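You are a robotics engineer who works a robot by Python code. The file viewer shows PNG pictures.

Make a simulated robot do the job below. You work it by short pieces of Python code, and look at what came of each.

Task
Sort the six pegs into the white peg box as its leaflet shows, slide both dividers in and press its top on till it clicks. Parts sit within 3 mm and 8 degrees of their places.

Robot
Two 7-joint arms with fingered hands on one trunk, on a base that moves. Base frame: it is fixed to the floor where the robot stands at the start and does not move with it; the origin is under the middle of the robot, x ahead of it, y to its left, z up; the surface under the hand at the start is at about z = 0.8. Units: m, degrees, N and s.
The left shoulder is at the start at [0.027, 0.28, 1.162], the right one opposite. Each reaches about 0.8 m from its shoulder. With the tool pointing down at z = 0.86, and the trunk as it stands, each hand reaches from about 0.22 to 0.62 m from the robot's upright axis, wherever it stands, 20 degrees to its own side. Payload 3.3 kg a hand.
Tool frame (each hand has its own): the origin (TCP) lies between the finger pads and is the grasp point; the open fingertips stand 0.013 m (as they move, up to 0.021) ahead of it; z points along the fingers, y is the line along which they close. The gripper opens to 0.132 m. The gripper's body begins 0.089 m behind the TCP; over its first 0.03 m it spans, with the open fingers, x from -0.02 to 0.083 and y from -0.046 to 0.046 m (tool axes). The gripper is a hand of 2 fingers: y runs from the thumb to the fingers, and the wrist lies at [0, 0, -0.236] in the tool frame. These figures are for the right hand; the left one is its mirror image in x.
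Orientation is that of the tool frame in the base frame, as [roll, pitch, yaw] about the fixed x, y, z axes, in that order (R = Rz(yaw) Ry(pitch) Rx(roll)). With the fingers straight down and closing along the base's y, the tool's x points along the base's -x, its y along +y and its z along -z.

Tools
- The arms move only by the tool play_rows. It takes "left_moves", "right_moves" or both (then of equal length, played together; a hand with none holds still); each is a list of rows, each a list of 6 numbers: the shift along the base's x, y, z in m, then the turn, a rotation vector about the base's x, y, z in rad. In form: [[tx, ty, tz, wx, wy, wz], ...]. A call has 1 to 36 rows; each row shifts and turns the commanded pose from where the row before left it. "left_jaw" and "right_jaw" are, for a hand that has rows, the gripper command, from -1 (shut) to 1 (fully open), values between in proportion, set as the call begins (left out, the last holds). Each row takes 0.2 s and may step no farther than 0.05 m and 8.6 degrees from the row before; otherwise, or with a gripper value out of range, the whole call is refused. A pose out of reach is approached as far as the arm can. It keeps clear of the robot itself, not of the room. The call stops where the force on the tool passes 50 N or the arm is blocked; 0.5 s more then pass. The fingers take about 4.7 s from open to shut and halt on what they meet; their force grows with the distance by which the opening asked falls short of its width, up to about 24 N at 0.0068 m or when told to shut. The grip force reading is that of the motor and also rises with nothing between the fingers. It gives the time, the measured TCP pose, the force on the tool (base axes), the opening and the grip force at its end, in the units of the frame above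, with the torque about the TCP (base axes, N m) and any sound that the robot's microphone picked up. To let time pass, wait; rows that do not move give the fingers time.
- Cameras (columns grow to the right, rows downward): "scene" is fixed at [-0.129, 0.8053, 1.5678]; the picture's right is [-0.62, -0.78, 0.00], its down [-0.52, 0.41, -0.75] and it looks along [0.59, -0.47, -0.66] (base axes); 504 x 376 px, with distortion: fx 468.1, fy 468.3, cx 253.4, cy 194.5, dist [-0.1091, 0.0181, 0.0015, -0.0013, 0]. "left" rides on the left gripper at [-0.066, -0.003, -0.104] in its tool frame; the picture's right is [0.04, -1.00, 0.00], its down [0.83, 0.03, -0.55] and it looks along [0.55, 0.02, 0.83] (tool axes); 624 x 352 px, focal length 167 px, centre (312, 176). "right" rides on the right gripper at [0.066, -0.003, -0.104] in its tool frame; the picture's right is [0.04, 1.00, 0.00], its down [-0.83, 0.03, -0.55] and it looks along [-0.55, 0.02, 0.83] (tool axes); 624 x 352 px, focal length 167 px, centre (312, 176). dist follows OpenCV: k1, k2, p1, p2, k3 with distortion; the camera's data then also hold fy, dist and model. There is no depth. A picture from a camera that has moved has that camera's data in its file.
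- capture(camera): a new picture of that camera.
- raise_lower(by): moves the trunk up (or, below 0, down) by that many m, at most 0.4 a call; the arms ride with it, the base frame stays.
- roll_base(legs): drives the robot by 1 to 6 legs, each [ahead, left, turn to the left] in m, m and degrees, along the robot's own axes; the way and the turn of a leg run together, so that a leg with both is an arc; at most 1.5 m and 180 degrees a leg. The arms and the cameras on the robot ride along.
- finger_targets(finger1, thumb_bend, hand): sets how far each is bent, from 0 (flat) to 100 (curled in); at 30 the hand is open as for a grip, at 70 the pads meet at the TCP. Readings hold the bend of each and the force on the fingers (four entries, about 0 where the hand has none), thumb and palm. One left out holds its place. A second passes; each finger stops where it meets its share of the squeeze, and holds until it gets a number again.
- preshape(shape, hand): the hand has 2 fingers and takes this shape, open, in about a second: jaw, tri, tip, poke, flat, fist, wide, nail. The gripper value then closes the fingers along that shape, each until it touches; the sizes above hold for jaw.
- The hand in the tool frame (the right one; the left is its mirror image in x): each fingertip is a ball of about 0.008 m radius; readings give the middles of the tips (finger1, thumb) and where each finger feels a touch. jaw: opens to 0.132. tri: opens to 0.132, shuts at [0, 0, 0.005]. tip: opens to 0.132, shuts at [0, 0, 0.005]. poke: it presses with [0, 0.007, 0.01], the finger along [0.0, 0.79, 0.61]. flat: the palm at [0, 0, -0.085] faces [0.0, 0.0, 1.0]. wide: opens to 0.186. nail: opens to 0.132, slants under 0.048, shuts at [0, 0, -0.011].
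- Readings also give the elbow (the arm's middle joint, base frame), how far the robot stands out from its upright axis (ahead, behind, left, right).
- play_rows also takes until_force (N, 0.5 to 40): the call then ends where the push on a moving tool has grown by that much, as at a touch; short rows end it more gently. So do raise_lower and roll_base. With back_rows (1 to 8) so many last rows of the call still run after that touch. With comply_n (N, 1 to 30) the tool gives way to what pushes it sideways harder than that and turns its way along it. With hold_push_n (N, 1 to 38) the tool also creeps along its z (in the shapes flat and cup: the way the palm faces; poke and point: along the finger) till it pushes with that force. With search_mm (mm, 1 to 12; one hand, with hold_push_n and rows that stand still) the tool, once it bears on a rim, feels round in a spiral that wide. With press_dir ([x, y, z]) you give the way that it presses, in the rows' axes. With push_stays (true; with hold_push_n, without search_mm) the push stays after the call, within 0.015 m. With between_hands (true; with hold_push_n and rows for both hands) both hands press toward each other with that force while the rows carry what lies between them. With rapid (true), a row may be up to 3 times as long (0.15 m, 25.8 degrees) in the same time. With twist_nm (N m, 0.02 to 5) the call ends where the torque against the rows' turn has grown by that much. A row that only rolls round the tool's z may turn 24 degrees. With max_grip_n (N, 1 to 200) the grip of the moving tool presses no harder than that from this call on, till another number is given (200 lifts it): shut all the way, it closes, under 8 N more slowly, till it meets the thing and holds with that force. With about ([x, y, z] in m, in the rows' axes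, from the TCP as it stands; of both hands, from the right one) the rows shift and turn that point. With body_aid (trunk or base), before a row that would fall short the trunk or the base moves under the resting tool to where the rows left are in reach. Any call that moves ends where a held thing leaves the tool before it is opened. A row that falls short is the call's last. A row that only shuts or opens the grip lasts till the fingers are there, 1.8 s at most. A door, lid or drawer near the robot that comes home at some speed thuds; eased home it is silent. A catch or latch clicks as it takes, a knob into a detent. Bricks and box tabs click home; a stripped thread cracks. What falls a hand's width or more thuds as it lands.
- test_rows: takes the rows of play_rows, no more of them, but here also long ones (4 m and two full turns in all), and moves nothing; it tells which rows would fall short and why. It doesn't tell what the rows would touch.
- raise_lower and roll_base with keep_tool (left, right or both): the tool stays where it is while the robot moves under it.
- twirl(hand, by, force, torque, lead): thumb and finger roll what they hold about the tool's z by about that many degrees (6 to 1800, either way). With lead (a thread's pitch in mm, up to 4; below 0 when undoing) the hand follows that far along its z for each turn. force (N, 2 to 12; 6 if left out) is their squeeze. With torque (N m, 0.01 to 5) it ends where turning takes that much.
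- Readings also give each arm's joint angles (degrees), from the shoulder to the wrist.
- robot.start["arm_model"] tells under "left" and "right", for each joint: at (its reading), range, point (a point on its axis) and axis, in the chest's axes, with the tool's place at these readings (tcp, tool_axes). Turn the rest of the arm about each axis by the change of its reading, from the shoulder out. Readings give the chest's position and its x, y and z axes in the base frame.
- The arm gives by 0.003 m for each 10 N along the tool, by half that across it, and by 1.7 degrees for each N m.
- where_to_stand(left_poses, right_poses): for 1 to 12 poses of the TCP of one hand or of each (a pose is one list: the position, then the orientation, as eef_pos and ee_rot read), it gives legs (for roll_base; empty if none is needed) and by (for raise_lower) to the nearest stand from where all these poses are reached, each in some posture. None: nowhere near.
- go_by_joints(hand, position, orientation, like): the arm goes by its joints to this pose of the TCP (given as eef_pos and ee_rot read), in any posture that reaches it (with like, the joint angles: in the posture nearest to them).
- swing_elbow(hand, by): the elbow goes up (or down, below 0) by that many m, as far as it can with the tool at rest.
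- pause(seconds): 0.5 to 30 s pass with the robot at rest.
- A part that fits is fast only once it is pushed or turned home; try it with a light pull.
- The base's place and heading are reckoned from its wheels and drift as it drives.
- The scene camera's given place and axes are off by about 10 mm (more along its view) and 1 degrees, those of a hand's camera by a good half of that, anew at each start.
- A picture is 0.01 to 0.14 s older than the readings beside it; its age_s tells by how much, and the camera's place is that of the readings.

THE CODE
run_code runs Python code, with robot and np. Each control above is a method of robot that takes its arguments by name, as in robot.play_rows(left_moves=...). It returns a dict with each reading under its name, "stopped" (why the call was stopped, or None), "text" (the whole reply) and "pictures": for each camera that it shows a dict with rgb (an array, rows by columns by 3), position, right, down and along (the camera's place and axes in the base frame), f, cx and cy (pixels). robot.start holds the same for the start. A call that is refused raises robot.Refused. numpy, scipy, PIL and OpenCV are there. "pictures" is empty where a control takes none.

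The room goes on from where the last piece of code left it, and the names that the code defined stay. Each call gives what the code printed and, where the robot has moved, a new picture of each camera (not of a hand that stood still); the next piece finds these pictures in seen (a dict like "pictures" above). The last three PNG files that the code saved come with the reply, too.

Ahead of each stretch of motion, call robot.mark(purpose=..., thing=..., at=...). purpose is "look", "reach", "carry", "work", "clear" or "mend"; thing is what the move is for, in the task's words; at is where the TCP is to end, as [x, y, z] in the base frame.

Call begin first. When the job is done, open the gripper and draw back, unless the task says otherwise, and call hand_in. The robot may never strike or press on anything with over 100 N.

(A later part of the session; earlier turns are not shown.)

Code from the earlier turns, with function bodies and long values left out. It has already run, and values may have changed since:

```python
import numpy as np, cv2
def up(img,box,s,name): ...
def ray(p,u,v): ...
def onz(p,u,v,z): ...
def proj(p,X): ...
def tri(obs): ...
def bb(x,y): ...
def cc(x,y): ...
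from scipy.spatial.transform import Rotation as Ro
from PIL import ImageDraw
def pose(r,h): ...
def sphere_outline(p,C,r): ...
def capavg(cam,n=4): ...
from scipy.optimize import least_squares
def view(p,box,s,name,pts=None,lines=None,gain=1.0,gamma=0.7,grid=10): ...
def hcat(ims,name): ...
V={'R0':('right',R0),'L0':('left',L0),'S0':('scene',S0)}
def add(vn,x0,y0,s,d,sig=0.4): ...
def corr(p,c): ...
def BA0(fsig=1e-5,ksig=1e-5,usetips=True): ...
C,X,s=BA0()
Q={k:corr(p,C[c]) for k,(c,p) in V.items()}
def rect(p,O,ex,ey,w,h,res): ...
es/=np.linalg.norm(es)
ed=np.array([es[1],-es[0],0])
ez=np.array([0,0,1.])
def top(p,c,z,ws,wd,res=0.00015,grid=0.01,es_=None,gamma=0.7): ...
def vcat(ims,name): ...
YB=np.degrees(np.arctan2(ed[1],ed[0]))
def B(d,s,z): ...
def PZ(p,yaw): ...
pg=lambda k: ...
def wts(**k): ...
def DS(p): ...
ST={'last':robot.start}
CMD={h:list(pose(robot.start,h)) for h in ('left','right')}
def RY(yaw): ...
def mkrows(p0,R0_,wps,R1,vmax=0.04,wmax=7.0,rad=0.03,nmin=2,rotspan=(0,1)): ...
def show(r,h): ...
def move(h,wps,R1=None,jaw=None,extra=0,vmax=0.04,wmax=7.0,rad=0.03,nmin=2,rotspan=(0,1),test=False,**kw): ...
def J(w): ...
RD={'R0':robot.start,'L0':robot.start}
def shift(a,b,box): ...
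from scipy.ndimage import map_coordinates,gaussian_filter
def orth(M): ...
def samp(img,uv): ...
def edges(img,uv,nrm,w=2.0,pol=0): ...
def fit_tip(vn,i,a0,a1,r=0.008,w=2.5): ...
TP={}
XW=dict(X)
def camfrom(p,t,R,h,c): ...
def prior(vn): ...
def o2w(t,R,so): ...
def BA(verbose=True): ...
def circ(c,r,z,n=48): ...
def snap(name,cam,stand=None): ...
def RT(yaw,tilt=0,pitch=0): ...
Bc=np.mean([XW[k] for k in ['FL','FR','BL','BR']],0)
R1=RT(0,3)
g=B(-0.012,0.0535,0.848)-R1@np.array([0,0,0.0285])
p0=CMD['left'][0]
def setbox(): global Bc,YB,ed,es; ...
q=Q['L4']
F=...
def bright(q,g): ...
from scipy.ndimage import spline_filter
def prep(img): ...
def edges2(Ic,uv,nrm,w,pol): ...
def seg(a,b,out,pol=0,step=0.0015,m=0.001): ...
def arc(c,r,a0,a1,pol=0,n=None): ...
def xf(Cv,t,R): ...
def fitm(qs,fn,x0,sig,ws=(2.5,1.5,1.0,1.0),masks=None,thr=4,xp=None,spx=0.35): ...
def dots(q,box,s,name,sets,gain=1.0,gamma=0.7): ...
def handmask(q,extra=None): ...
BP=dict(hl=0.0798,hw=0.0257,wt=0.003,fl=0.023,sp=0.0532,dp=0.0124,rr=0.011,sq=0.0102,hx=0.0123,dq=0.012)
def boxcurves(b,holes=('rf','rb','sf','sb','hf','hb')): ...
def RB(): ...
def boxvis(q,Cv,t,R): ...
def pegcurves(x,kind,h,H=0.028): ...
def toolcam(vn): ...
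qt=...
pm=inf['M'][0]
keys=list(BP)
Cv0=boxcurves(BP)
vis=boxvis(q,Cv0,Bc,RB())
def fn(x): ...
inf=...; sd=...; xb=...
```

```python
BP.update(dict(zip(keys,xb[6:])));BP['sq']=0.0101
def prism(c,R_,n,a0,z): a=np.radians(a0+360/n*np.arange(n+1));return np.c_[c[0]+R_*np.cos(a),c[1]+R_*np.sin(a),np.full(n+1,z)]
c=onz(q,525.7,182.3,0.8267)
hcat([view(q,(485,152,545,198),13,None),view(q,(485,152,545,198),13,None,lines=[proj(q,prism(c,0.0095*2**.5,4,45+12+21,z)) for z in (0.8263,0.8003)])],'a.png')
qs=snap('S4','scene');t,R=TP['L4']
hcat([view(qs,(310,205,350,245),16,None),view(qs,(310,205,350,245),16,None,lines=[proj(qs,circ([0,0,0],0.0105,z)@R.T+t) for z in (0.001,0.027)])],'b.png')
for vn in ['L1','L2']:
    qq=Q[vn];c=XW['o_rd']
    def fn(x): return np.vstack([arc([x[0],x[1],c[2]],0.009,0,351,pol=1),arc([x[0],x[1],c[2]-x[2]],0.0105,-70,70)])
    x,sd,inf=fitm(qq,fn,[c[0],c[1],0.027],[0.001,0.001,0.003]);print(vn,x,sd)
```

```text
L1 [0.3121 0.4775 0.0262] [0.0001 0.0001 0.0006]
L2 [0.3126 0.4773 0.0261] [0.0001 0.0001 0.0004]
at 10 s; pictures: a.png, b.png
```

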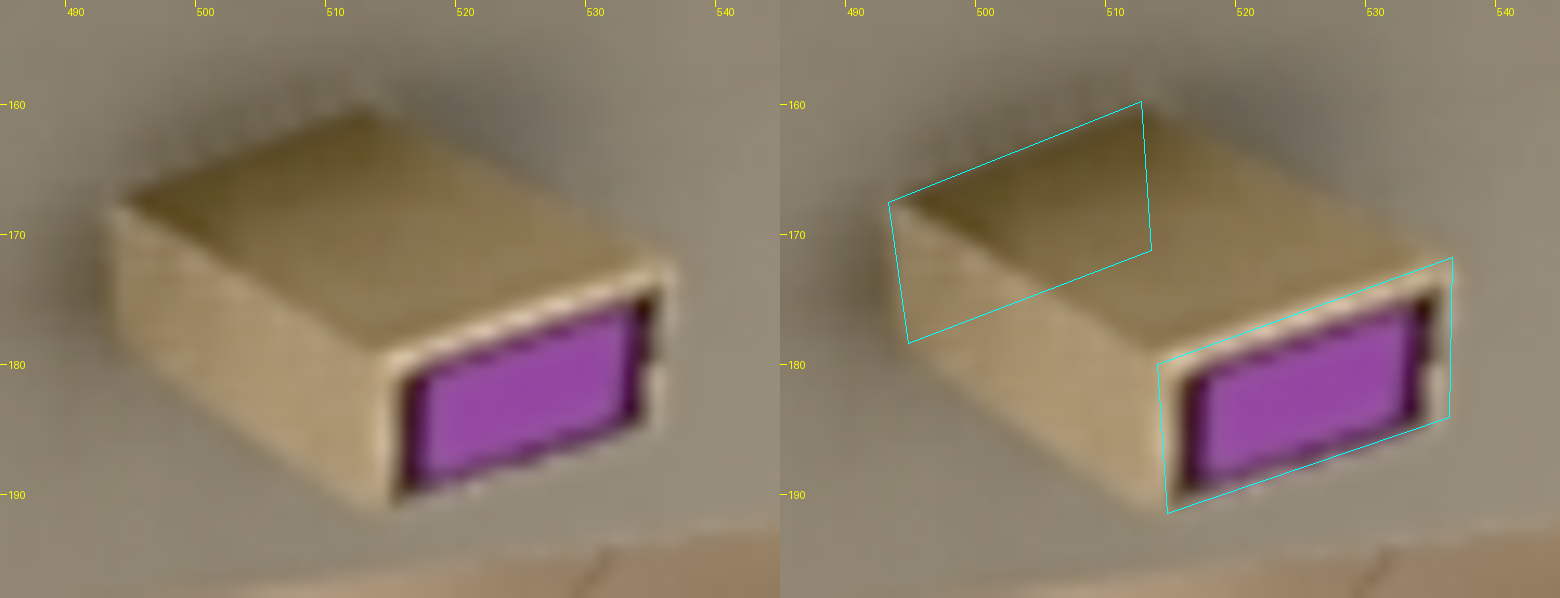

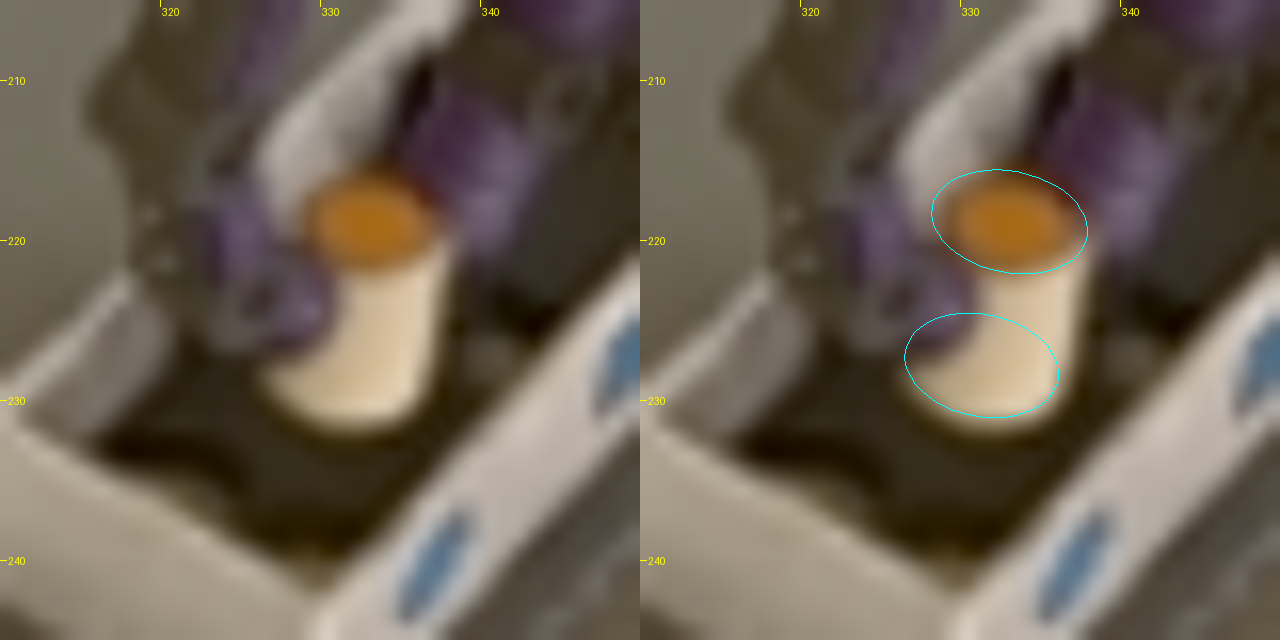

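```python
qt=toolcam('L4')
for uv in [(345.6,179.5),(261.5,179.5),(392,204.5)]:
    o,d=ray(qt,*uv);print([np.round(o+d*(xx-o[0])/d[0],4) for xx in (-0.010,-0.012)])
PH=0.0262
def pegcurves(x,kind,h,H=PH,a0=0):
    sg=-1 if h=='left' else 1;a=180 if sg<0 else 0
    if kind=='r':
        Cs=[arc([0,0,0],x[6],0,351,pol=1),arc([0,0,H],x[7],a-75,a+75)]
        for s_ in (1,-1): Cs.append(seg([sg*0.0016,s_*x[7]*0.988,0.018],[sg*0.0016,s_*x[7]*0.988,0.026],[0,s_,0]))
    return xf(np.vstack(Cs),x[:3],Ro.from_rotvec(x[3:6]).as_matrix())
def fitpeg(vn,kind,z0,x0=None):
    h=V[vn][0];qt=toolcam(vn)
    x,sd,inf=fitm(qt,lambda x:pegcurves(x,kind,h),[0,0,z0,0,0,0,0.009,0.0105],[0.002,0.002,0.0001,0.05,0.1,1e-4,0.0005,0.0003])
    bot=x[:3]+Ro.from_rotvec(x[3:6]).apply([0,0,PH])
    print(vn,'peg top',(x[:3]*1000).round(2),'rot',np.degrees(x[3:6]).round(1),(x[6:]*1000).round(2),inf['n'],round(inf['med'],2),'bottom',(bot*1000).round(2))
    return x,bot,inf
def fitbox(vn,holes,extra=None,sig=(0.002,0.002,0.0007,0.002,0.002,0.01),ws=(2.5,1.5,1.0,1.0),mask=None):
    q=Q[vn];Cv=boxcurves(BP,holes);Cv=Cv[boxvis(q,Cv,Bc,RB())]
    fn=lambda x:xf(Cv,Bc+RB()@x[:3],RB()@Ro.from_rotvec(x[3:6]).as_matrix())
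    x,sd,inf=fitm(q,fn,np.zeros(6),sig,ws=ws,masks=handmask(q,extra) if mask is None else mask,thr=3)
    print(vn,'box off',(x[:3]*1000).round(2),np.degrees(x[3:]).round(2),'sd',(sd[:3]*1000).round(2),inf['n'],round(inf['med'],2))
    tb=Bc+RB()@x[:3];Rb=RB()@Ro.from_rotvec(x[3:6]).as_matrix();t,R=TP[vn]
    return Rb.T@(t-tb),Rb.T@R,inf     # tool pose in the box frame
def holepos(hn): 
    sg=-1 if hn[1]=='f' else 1
    return np.array([sg*(BP['dq'] if hn[0]=='s' else BP['dp']),{'r':1,'s':0,'h':-1}[hn[0]]*BP['sp'],-BP['fl']])
x,bot,ip=fitpeg('L4','r',0.0007)
tb,Rb,ib=fitbox('L4',('rf','rb','sf','sb','hf','hb'),ip['M'][0])
e=tb+Rb@bot-holepos('rf');print('peg bottom - hole (d,s,z) mm',e*1000)
R1=RT(0,5);p0,R0_=CMD['left']
g=p0+R0_@bot-RB()@(e-[0,0,0.004])-R1@bot;print(g)
r=move('left',[g+[0,0,0.012],g],R1,vmax=0.008,rotspan=(0,0.7),until_force=4)
q=snap('L5','left')
x,bot,ip=fitpeg('L5','r',0.0007)
tb,Rb,ib=fitbox('L5',('rb','sf','sb','hf','hb'),ip['M'][0])
e=tb+Rb@bot-holepos('rf');print('peg bottom - hole (d,s,z) mm',e*1000)
dots(q,(240,60,530,220),5,'a.png',[(ib['M'][0],(0,255,255)),(ib['E'][0],(255,0,0)),(ip['M'][0],(0,255,0))],gain=1.3)
view(q,(262,110,362,210),10,'b.png',gain=1.4)
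```

```text
[array([-0.01  , -0.0256, -0.0166]), array([-0.012 , -0.025 , -0.0195])]
[array([-0.01  ,  0.031 , -0.0127]), array([-0.012 ,  0.0299, -0.0157])]
[array([-0.01  , -0.0459, -0.0415]), array([-0.012 , -0.0446, -0.0436])]
L4 peg top [0.41 0.14 0.69] rot [-0.2 -0.5  0. ] [ 9.21 10.8 ] [65] 0.09 bottom [ 0.17  0.22 26.89]
L4 box off [-0.35  0.51  0.04] [ 0.03 -0.02  0.17] sd [0.04 0.07 0.09] [376] 0.19
peg bottom - hole (d,s,z) mm [ 1.8481 -0.3725 36.5313]
[0.329  0.2145 0.8439]
t=12.5 stop=None pos=[0.3289 0.214  0.8437] err_mm=[-0.1 -0.5 -0.2] roterr=[-0.29 -0.22  0.16] F=[0.1, -0.7, 0.4] T=[0.0, -0.02, -0.01] w=0.0161 gf=8.2 bend=[65.0, 65.0] ff=[7.3, 0.0, 0.0, 0.1, 7.2, 0.0] tips=[[-0.0004, 0.0164, 0.005], [-0.0007, -0.0159, 0.0043]] q=[109.8, 22.7, -117.7, 118.7, -69.0, 5.6, -87.2] chest=[0.0125, 0.0011, 1.1625]
   + left_touch : [[0.0003, 0.0097, 0.0044], [-0.0001, -0.0101, 0.0047]]
   + left joints allow a turn about the tool's z of : [90.0, -260.0]
L5 peg top [0.39 0.14 0.69] rot [-0.1  0.   0. ] [ 9.16 10.84] [65] 0.09 bottom [ 0.39  0.16 26.89]
L5 box off [-1.05 -0.27 -0.07] [-0.11 -0.04  0.17] sd [0.03 0.07 0.08] [314] 0.19
peg bottom - hole (d,s,z) mm [0.0128 0.3946 4.2803]
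at 13 s; pictures: scene, left, a.png, b.png
```

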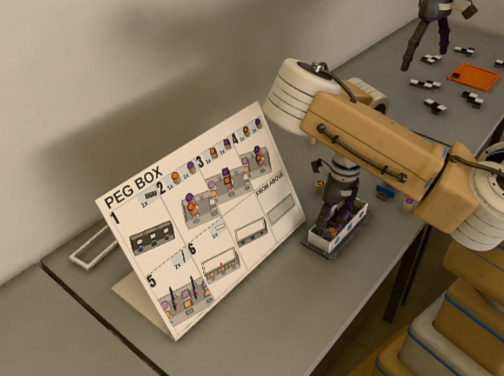

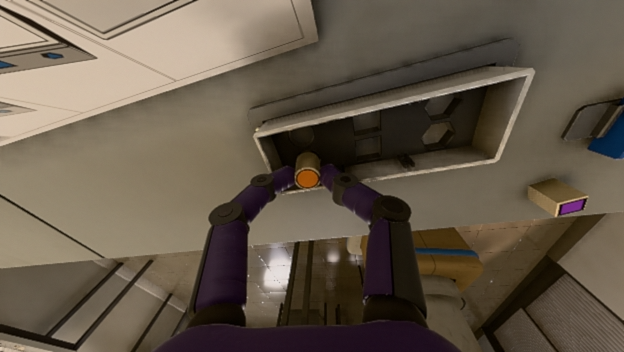

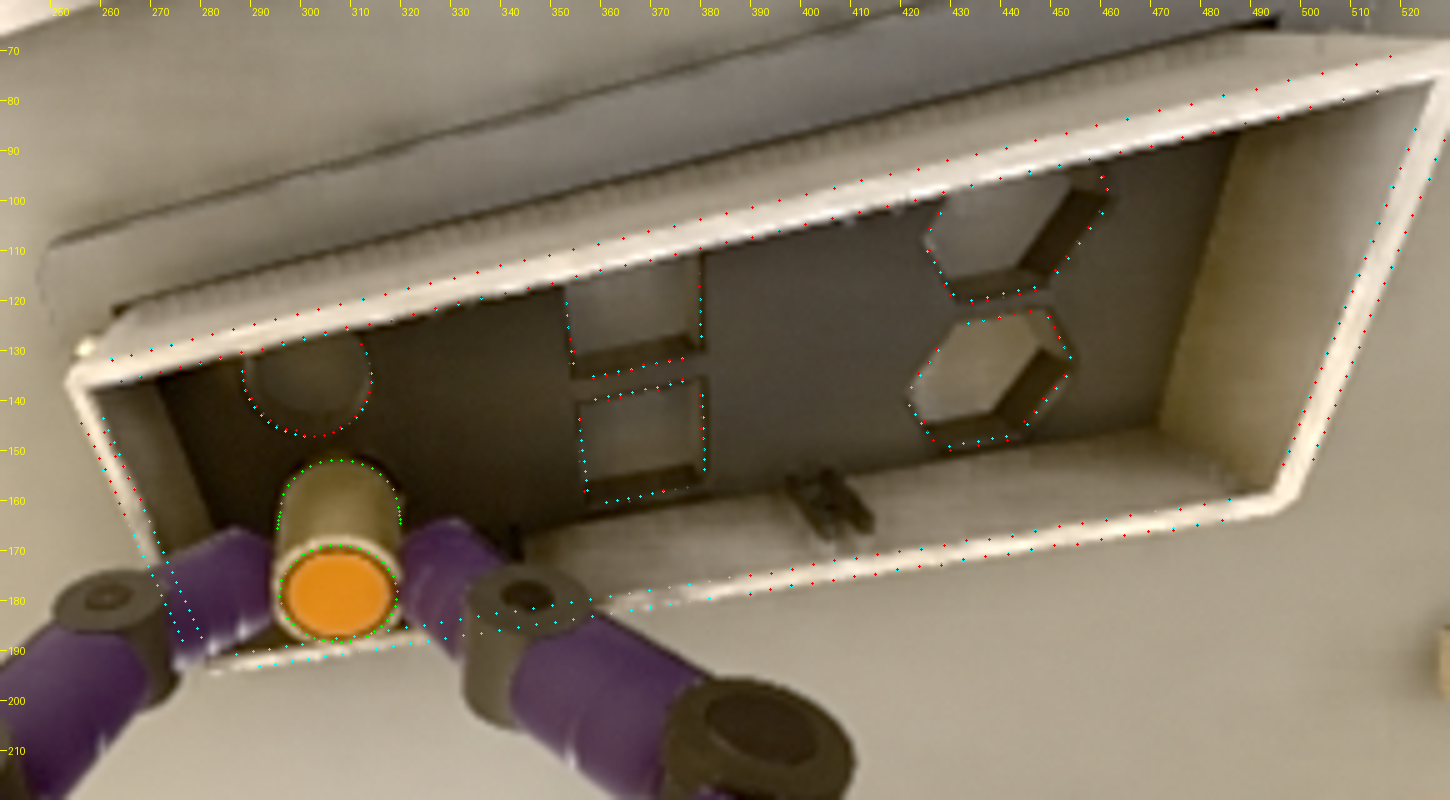

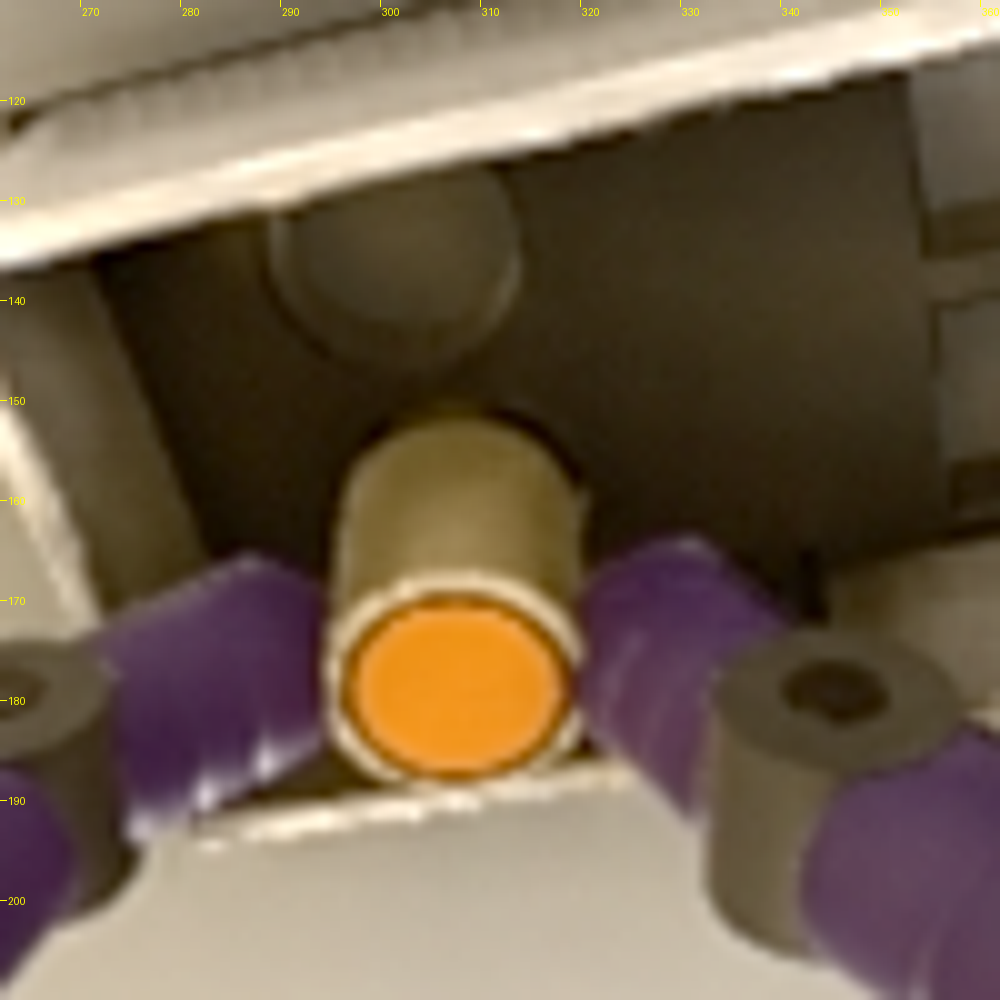

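```python
g=CMD['left'][0]+RB()@np.array([0,-0.0003,-0.009])
r=move('left',[g],vmax=0.003,until_force=3,extra=2)
q=snap('L6','left')
x,bot,ip=fitpeg('L6','r',0.0007)
tb,Rb,ib=fitbox('L6',('rb','sf','sb','hf','hb'),ip['M'][0])
e=tb+Rb@bot-holepos('rf');print('peg bottom - hole (d,s,z) mm',e*1000)
view(q,(262,110,362,210),8,'b.png',gain=1.4)
```

```text
t=14.2 stop=stopped in row 6 (left hand): the force on the tool changed by as much as was asked; the commanded pose now lies on the row's line, as far along as the tool got pos=[0.3309 0.2134 0.8373] err_mm=[ 1.8 -0.8  2.4] roterr=[-0.19 -0.22  0.16] F=[0.1, 1.1, 1.2] T=[0.04, 0.02, -0.02] w=0.0165 gf=8.2 bend=[66.0, 65.0] ff=[9.0, 0.0, 0.0, 0.0, 7.4, 0.0] tips=[[-0.0004, 0.0159, 0.0046], [0.0006, -0.0166, 0.0059]] q=[108.8, 22.2, -118.0, 117.7, -68.7, 4.9, -87.6] chest=[0.0123, 0.001, 1.1625]
   + left_touch : [[-0.0002, 0.012, 0.0049], [0.0002, -0.0103, 0.0047]]
   + left joints allow a turn about the tool's z of : [90.0, -260.0]
   + stopped in row 6 (left hand) : the force on the tool changed by as much as was asked; the commanded pose now lies on the row's line, as far along as the tool got
L6 peg top [ 0.28 -0.07  0.7 ] rot [-1.6  4.  -0. ] [ 9.07 10.85] [65] 0.16 bottom [ 2.11  0.67 26.82]
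L6 box off [-0.46  0.31 -0.37] [-0.08 -0.11  0.11] sd [0.04 0.07 0.08] [300] 0.19
peg bottom - hole (d,s,z) mm [-0.6239  0.0798 -1.4953]
at 14 s; pictures: scene, left, b.png
```

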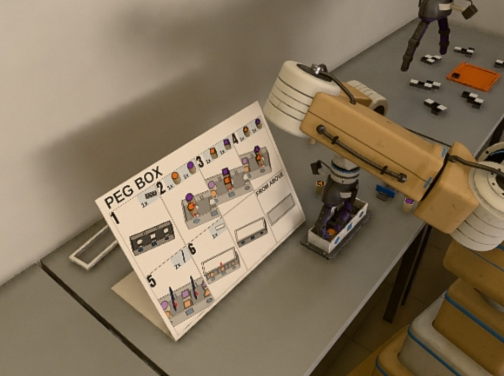

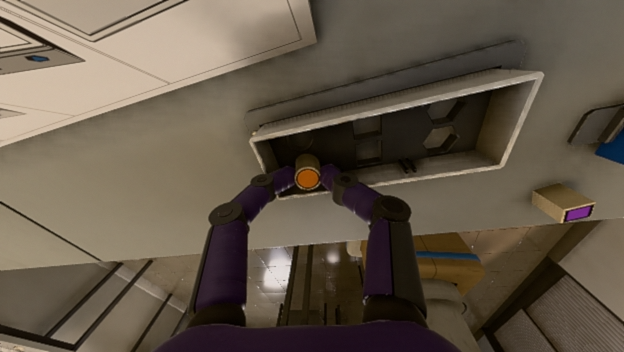

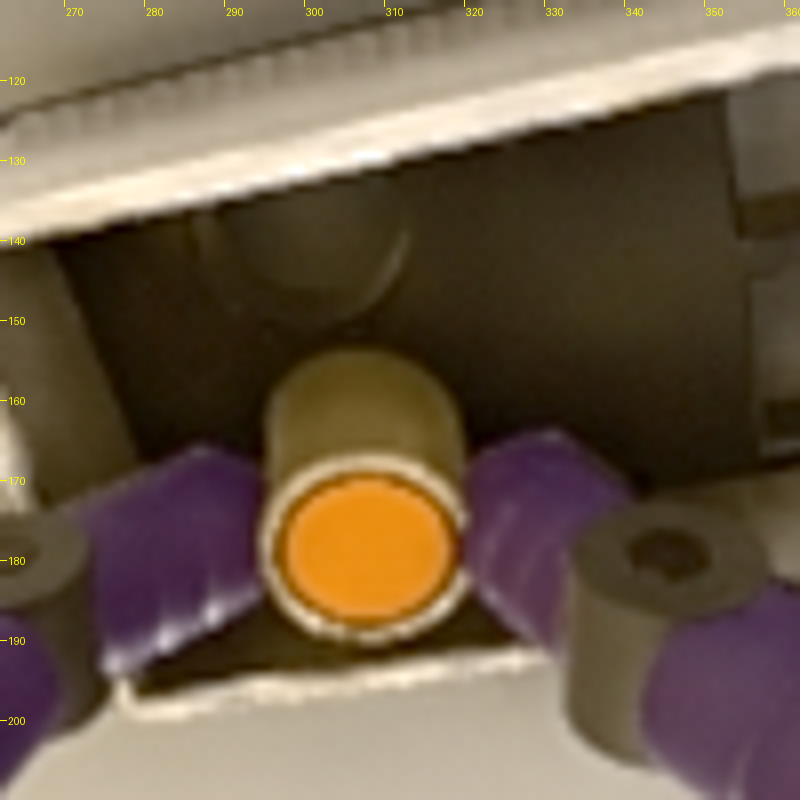

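```python
for vn in ['L5','L6']:
    x,bot,ip=fitpeg(vn,'r',0.0007)
    tb,Rb,ib=fitbox(vn,('rb','sf','sb','hf','hb'),ip['M'][0])
    print('tool in box',tb*1000,'tips',[(tb+Rb@np.array(f))*1000 for f in RD[vn]['left_fingertips']],'top',(tb+Rb@x[:3])*1000)
    t,R=TP[vn];toW=lambda Pb:(Pb-tb)@Rb@R.T+t
    hc=holepos('rf')
    hcat([view(Q[vn],(280,135,335,195),14,None,gain=1.8,gamma=0.6),view(Q[vn],(280,135,335,195),14,None,gain=1.8,gamma=0.6,lines=[proj(Q[vn],toW(circ(hc,0.011,hc[2])))])],{'L5':'a.png','L6':'b.png'}[vn])
qs=snap('S6','scene');view(qs,(295,200,365,260),14,'c.png')
```

```text
L5 peg top [0.39 0.14 0.69] rot [-0.1  0.   0. ] [ 9.16 10.84] [65] 0.09 bottom [ 0.39  0.16 26.89]
L5 box off [-1.05 -0.27 -0.07] [-0.11 -0.04  0.17] sd [0.03 0.07 0.08] [314] 0.19
tool in box [-12.1637  51.8975   7.3347] tips [array([-8.3992, 68.228 ,  3.6928]), array([-14.738 ,  36.6077,   1.7326])] top [-12.5157  52.1671   6.6595]
L6 peg top [ 0.28 -0.07  0.7 ] rot [-1.6  4.  -0. ] [ 9.07 10.85] [65] 0.16 bottom [ 2.11  0.67 26.82]
L6 box off [-0.46  0.31 -0.37] [-0.08 -0.11  0.11] sd [0.04 0.07 0.08] [300] 0.19
tool in box [-11.2044  50.6828   1.4108] tips [array([-7.5528, 66.5015, -1.84  ]), array([-15.191 ,  35.1251,  -5.8551])] top [-11.4943  50.7326   0.7137]
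at 14 s; pictures: a.png, b.png, c.png
```

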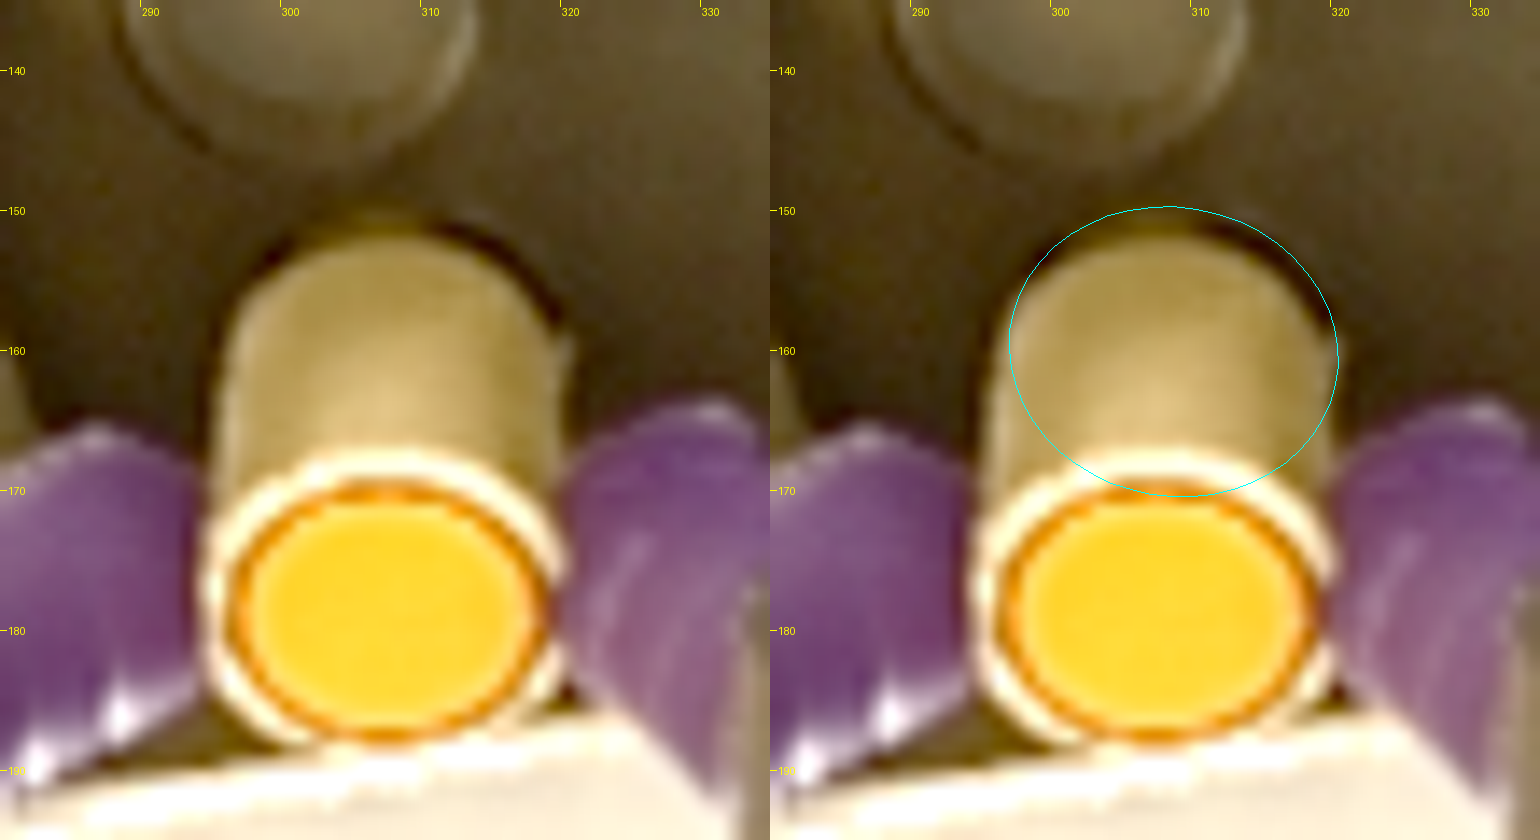

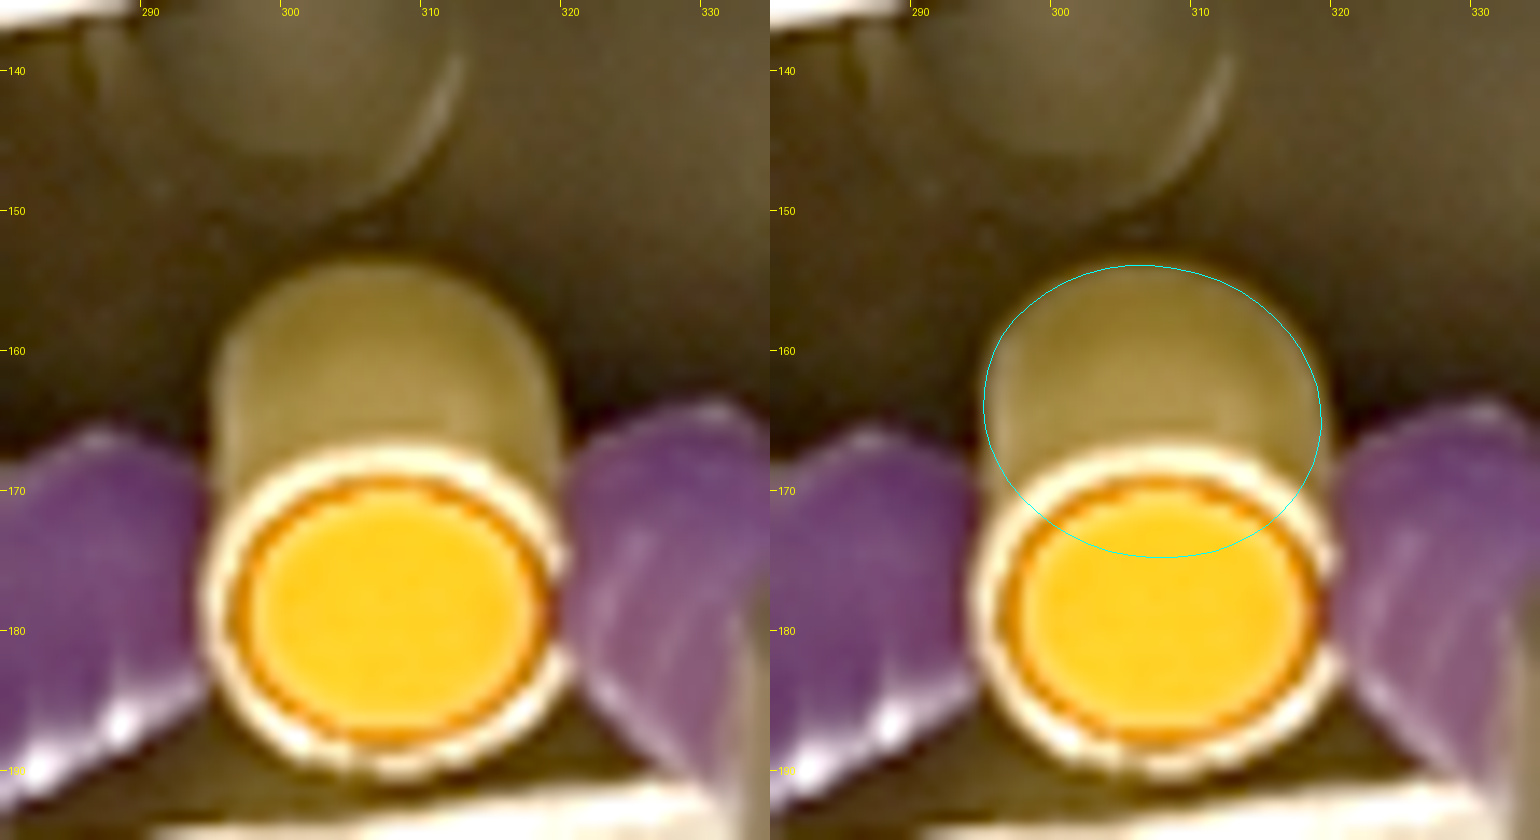

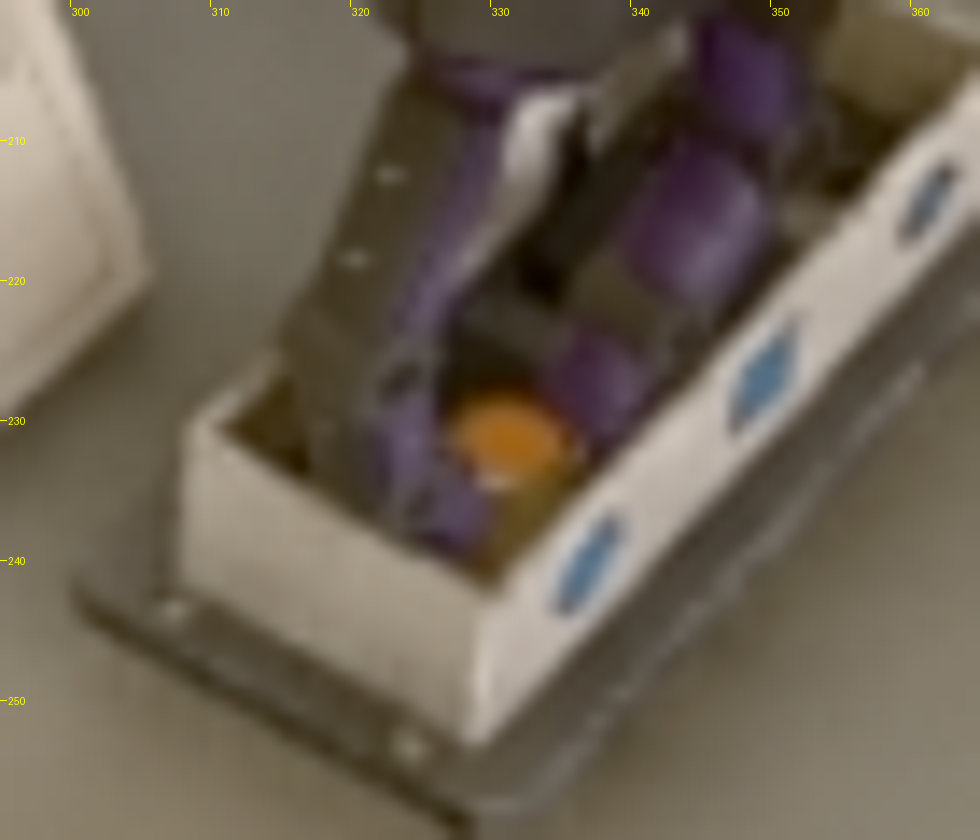

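```python
g=CMD['left'][0]+RB()@np.array([-0.0003,0.0006,-0.002])
r=move('left',[g],vmax=0.003)
q=snap('L7','left')
x,bot,ip=fitpeg('L7','r',0.0007)
tb,Rb,ib=fitbox('L7',('rb','sf','sb','hf','hb'),ip['M'][0]);print('tool in box',tb*1000,'bottom',(tb+Rb@bot-holepos('rf'))*1000)
if (tb+Rb@bot-holepos('rf'))[2]<-0.0018:
    g=CMD['left'][0]+[0,0,0.035]
    robot.mark(purpose='clear',thing='orange round peg',at=g.tolist())
    r=move('left',[CMD['left'][0]],jaw=J(0.0245),nmin=1)
    snap('L8','left')
    r=move('left',[g],vmax=0.012)
    snap('L9','left')
    hcat([view(Q[k],(262,110,362,210),5,None,gain=1.4) for k in ['L7','L8','L9']],'a.png')
```

```text
t=14.7 stop=None pos=[0.3308 0.2135 0.8368] err_mm=[ 0.3 -0.4  1.5] roterr=[-0.09 -0.32  0.26] F=[0.5, -0.4, 4.5] T=[0.14, 0.04, 0.0] w=0.0166 gf=7.4 bend=[66.0, 65.0] ff=[12.4, 0.0, 0.0, 0.0, 8.0, 0.0] tips=[[-0.0004, 0.0159, 0.0046], [0.0006, -0.0166, 0.0059]] q=[108.7, 22.2, -118.1, 117.8, -68.7, 4.7, -87.6] chest=[0.0116, 0.0006, 1.1622]
   + left_touch : [[0.0, 0.0163, 0.0037], [0.0003, -0.012, 0.0049]]
   + left joints allow a turn about the tool's z of : [90.0, -260.0]
L7 peg top [ 0.31 -0.18  0.7 ] rot [-1.9  4.2 -0. ] [ 9.08 10.88] [65] 0.11 bottom [ 2.24  0.7  26.81]
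L7 box off [-0.44  0.36 -0.46] [-0.04 -0.13  0.21] sd [0.03 0.07 0.07] [300] 0.18
tool in box [-11.1936  50.7335   0.9839] bottom [-0.7066  0.2047 -1.9051]
t=16.9 stop=None pos=[0.3308 0.2134 0.8369] err_mm=[ 0.3 -0.5  1.6] roterr=[-0.09 -0.32  0.26] F=[1.0, -1.9, 0.9] T=[0.06, -0.01, 0.01] w=0.025 gf=0.1 bend=[65.0, 62.0] ff=[3.1, 0.1, 0.0, 0.0, 1.2, 0.0] tips=[[-0.0007, 0.0169, 0.0036], [0.0005, -0.0194, 0.0044]] q=[108.7, 22.3, -118.0, 117.9, -68.7, 4.7, -87.5] chest=[0.0119, 0.0005, 1.1621]
   + left_mean force : [1.26, -0.84, 1.66]
   + left_touch : [[0.0013, 0.0296, 0.0036], [0.0066, -0.0212, 0.0045]]
   + right_mean force : [0.11, 0.1, 0.13]
   + left joints allow a turn about the tool's z of : [90.0, -260.0]
t=18.4 stop=None pos=[0.33   0.2146 0.8704] err_mm=[-0.5  0.7  0.1] roterr=[-0.29 -0.32  0.16] F=[0.7, -0.6, 0.8] T=[-0.03, -0.01, 0.01] w=0.0236 gf=0.1 bend=[62.0, 63.0] ff=[0.0, 0.0, 0.1, 0.0, 0.0, 0.0] tips=[[-0.0002, 0.0204, 0.0058], [-0.0004, -0.0212, 0.0048]] q=[113.4, 23.7, -115.2, 120.2, -71.0, 9.8, -86.6] chest=[0.0117, 0.0009, 1.1621]
   + left joints allow a turn about the tool's z of : [90.0, -260.0]
at 18 s; pictures: scene, left, a.png
```

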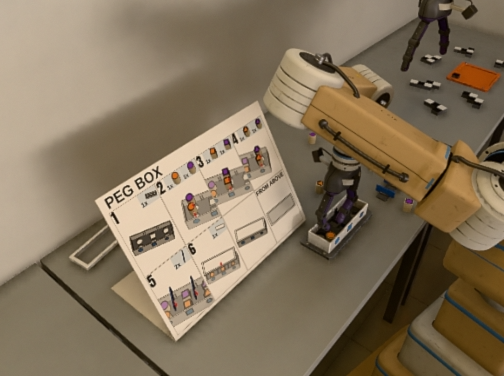

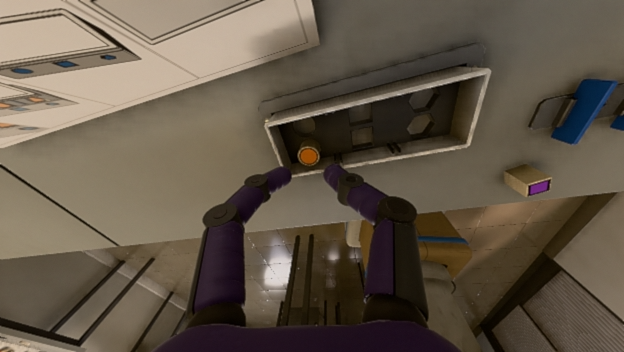

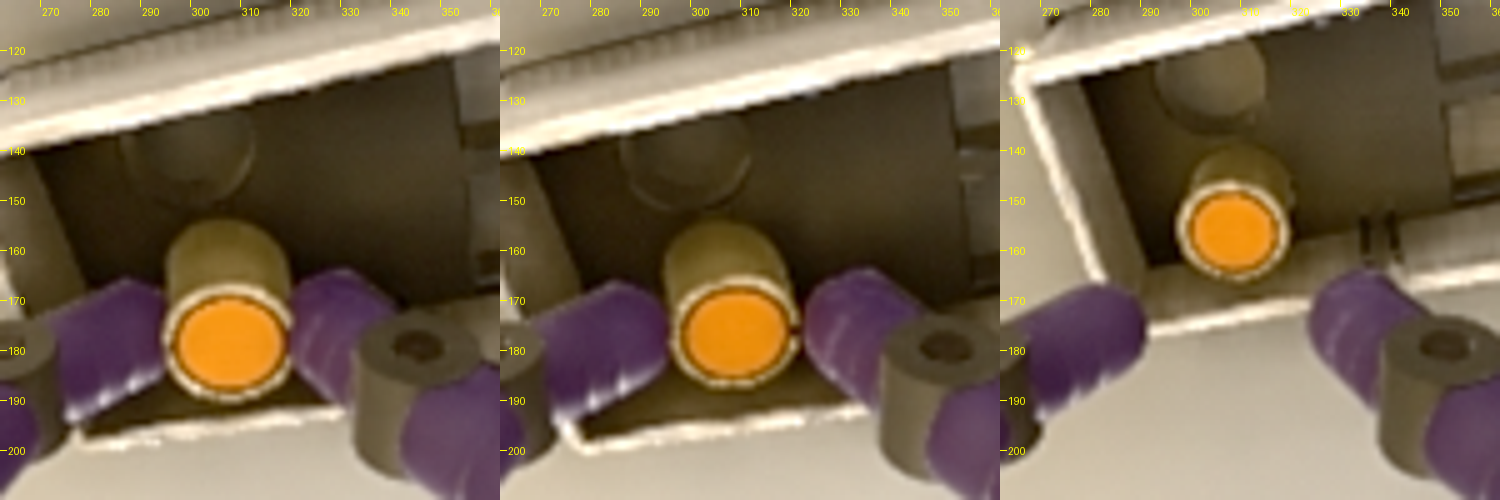

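```python
def boxcam(vn,tb,Rb): h=V[vn][0];return camfrom(V[vn][1],tb,Rb,h,C[h])
tb,Rb,ib=fitbox('L9',('rb','sf','sb','hf','hb'));qb=boxcam('L9',tb,Rb)
hc=holepos('rf')
c0=onz(qb,308.7,156,-0.005)
x,sd,inf=fitm(qb,lambda x:arc(x[:3],0.00908,0,351,pol=1),c0,[0.005]*3);print('free',x*1000,sd*1000)
uv=proj(qb,x)[0]
for z in (0,-0.002,-0.004,-0.006): print(onz(qb,*uv,z)*1000)
qs=snap('S9','scene')
toW=lambda Pb:np.atleast_2d(Pb)@RB().T+Bc
hcat([view(qs,(315,220,345,250),20,None),view(qs,(315,220,345,250),20,None,pts=proj(qs,toW(np.array([onz(qb,*uv,z) for z in (0,-0.006)]))),lines=[proj(qs,toW(np.array([[-0.0275,0.0817,0],[0.0275,0.0817,0],[0.0275,-0.0817,0],[-0.0275,-0.0817,0],[-0.0275,0.0817,0]])))])],'a.png')
view(qb,(285,125,335,175),16,'b.png',gain=1.5,lines=[proj(qb,circ(hc,0.011,hc[2])),proj(qb,circ(hc,0.0105,-0.005))])
```

```text
L9 box off [-0.96  0.47 -0.53] [ 0.07 -0.    0.13] sd [0.03 0.08 0.09] [347] 0.18
free [-11.6201  54.2574  -4.8995] [0.4657 0.22   0.958 ]
[-9.2235 53.1953  0.    ]
[-10.2018  53.6288  -2.    ]
[-11.1801  54.0624  -4.    ]
[-12.1584  54.4959  -6.    ]
at 18 s; pictures: a.png, b.png
```

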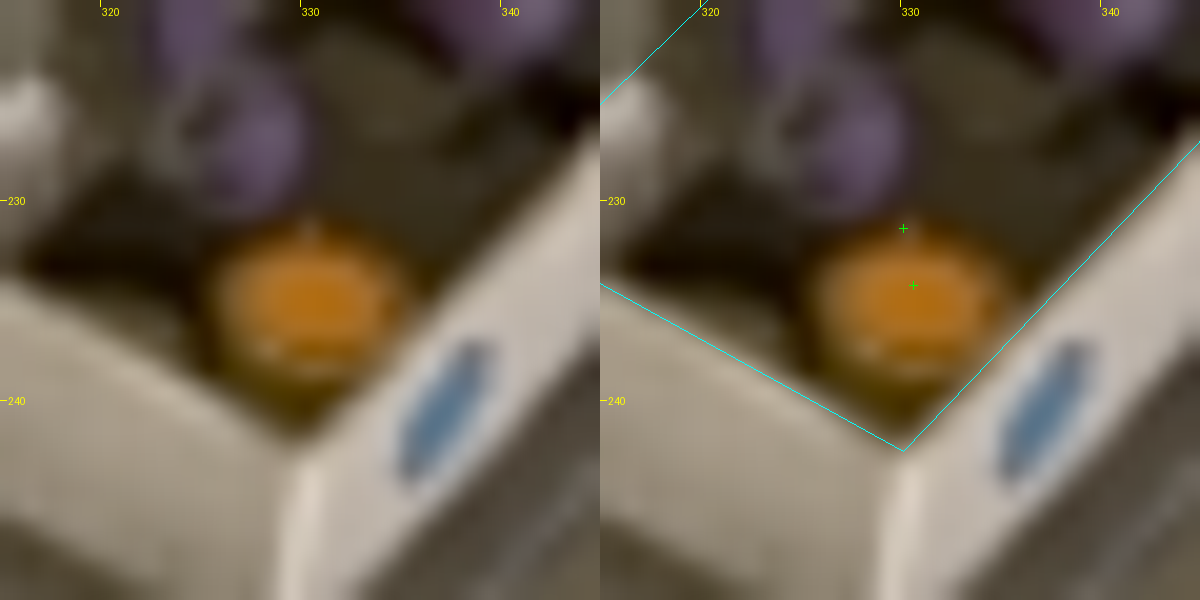

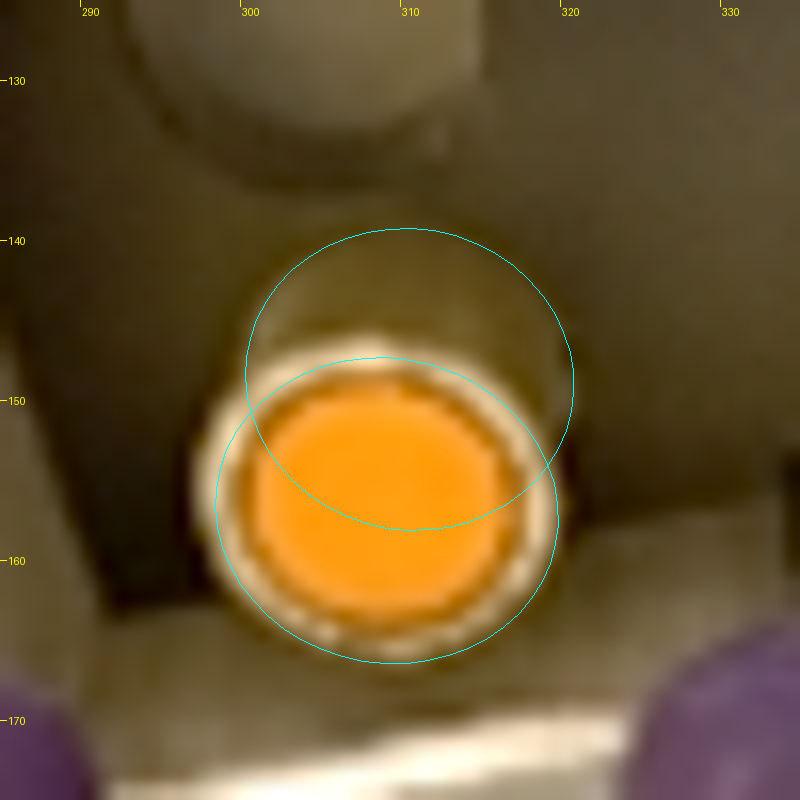

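```python
import time
def emu(h,seq,x,y,th,dz,other=None):
    rx,ry,rh=ST['last']['robot x, y, heading']
    Z=Ro.from_rotvec([0,0,np.radians(rh-th)]).as_matrix()
    p,R=CMD[h];rows=[]
    for pp,Rr_ in seq:
        p2=Z@(np.array(pp)-[x,y,dz])+[rx,ry,0];R2=Z@Rr_
        rows.append(np.r_[p2-p,Ro.from_matrix(R2@R.T).as_rotvec()].tolist());p,R=p2,R2
    a={h+'_moves':rows}
    if other is not None:a[('left' if h=='right' else 'right')+'_moves']=[list(other)]+[[0]*6]*(len(rows)-1)
    return robot.test_rows(**a)['text'].split('\n')[0]
def dn(p,z,R,hz=0.89): return [([p[0],p[1],hz],R),([p[0],p[1],z],R),([p[0],p[1],hz],R)]
H_=lambda n:toW(holepos(n))[0]
seq=dn(XW['p_rd'],0.828,RY(14))+dn(H_('rb'),0.838,RT(14,7))+dn(XW['o_sq'],0.828,RY(11))+dn(H_('sf'),0.835,RY(12))+dn(XW['p_sq'],0.828,RY(33))+dn(H_('sb'),0.835,RY(12))+dn(XW['o_hex'],0.828,RY(49))+dn(H_('hf'),0.838,RT(12,-7))+dn(XW['p_hex'],0.828,RY(12))+dn(H_('hb'),0.838,RT(12,-7))+dn([0.36,-0.014],0.823,RY(12))+dn([0.369,-0.057],0.823,RY(12))
t0=time.time()
for st_ in [(0.06,0.075,30,0),(0.05,0.05,35,0),(0.04,0.1,30,0),(0.03,0.03,45,0.05),(0.02,0.16,30,0.0),(0.02,0.16,35,0.06),(0.0,0.25,30,0.05)]:
    print(st_,DS(np.array([st_[0],st_[1],0])),emu('right',seq,*st_,other=[-0.03,0.2,0.23,0,0,0]),time.time()-t0)
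```

```text
(0.06, 0.075, 30, 0) [-0.3052 -0.0298  0.    ] left hand would fall short: row 1, 2, 3, 4, 5, 6, 7, 8, 9, 10, 11, 12, 13, 14, 15, 16, 17, 18, 19, 20, 21, 22, 23, 24, 25, 26, 27, 28, 29, 30, 31, 32, 33, 34, 35, 36 (row 1: joint 1, 3, 5 at its end (1 is at the shoulder); short by 0.014 m and 0.0 degrees; another posture of the arm reaches the last pose; with body_aid the robot looks for a place from which the rows are in reach) 7.8348822593688965
(0.05, 0.05, 35, 0) [-0.3201 -0.0522  0.    ] left hand would fall short: row 1, 2, 3, 4, 5, 6, 7, 8, 9, 10, 11, 12, 13, 14, 15, 16, 17, 18, 19, 20, 21, 22, 23, 24, 25, 26, 27, 28, 29, 30, 31, 32, 33, 34, 35, 36 (row 1: joint 1, 3, 5 at its end (1 is at the shoulder); short by 0.014 m and 0.0 degrees; another posture of the arm reaches the last pose; with body_aid the robot looks for a place from which the rows are in reach) 15.478501081466675
(0.04, 0.1, 30, 0) [-0.3197 -0.0012  0.    ] left hand would fall short: row 1, 2, 3, 4, 5, 6, 7, 8, 9, 10, 11, 12, 13, 14, 15, 16, 17, 18, 19, 20, 21, 22, 23, 24, 25, 26, 27, 28, 29, 30, 31, 32, 33, 34, 35, 36 (row 1: joint 1, 3, 5 at its end (1 is at the shoulder); short by 0.014 m and 0.0 degrees; another posture of the arm reaches the last pose; with body_aid the robot looks for a place from which the rows are in reach) 22.771169185638428
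(0.03, 0.03, 45, 0.05) [-0.3438 -0.0677  0.    ] left hand would fall short: row 1, 2, 3, 4, 5, 6, 7, 8, 9, 10, 11, 12, 13, 14, 15, 16, 17, 18, 19, 20, 21, 22, 23, 24, 25, 26, 27, 28, 29, 30, 31, 32, 33, 34, 35, 36 (row 1: joint 1, 3, 5 at its end (1 is at the shoulder); short by 0.014 m and 0.0 degrees; another posture of the arm reaches the last pose; with body_aid the robot looks for a place from which the rows are in reach) 30.952242612838745
(0.02, 0.16, 30, 0.0) [-0.327   0.0616  0.    ] left hand would fall short: row 1, 2, 3, 4, 5, 6, 7, 8, 9, 10, 11, 12, 13, 14, 15, 16, 17, 18, 19, 20, 21, 22, 23, 24, 25, 26, 27, 28, 29, 30, 31, 32, 33, 34, 35, 36 (row 1: joint 1, 3, 5 at its end (1 is at the shoulder); short by 0.013 m and 0.0 degrees; another posture of the arm reaches the last pose; with body_aid the robot looks for a place from which the rows are in reach) 39.92374300956726
(0.02, 0.16, 35, 0.06) [-0.327   0.0616  0.    ] left hand would fall short: row 1, 2, 3, 4, 5, 6, 7, 8, 9, 10, 11, 12, 13, 14, 15, 16, 17, 18, 19, 20, 21, 22, 23, 24, 25, 26, 27, 28, 29, 30, 31, 32, 33, 34, 35, 36 (row 1: joint 1, 3, 5 at its end (1 is at the shoulder); short by 0.013 m and 0.0 degrees; another posture of the arm reaches the last pose; with body_aid the robot looks for a place from which the rows are in reach) 48.54943585395813
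Traceback (most recent call last):
  File "code26", line 18, in <module>
    print(st_,DS(np.array([st_[0],st_[1],0])),emu('right',seq,*st_,other=[-0.03,0.2,0.23,0,0,0]),time.time()-t0)
                                              ~~~^^^^^^^^^^^^^^^^^^^^^^^^^^^^^^^^^^^^^^^^^^^^^^^
  File "code26", line 12, in emu
    return robot.test_rows(**a)['text'].split('\n')[0]
           ~~~~~~~~~~~~~~~^^^^^
Refused: row 36 goes too far
at 18 s; pictures: scene
```

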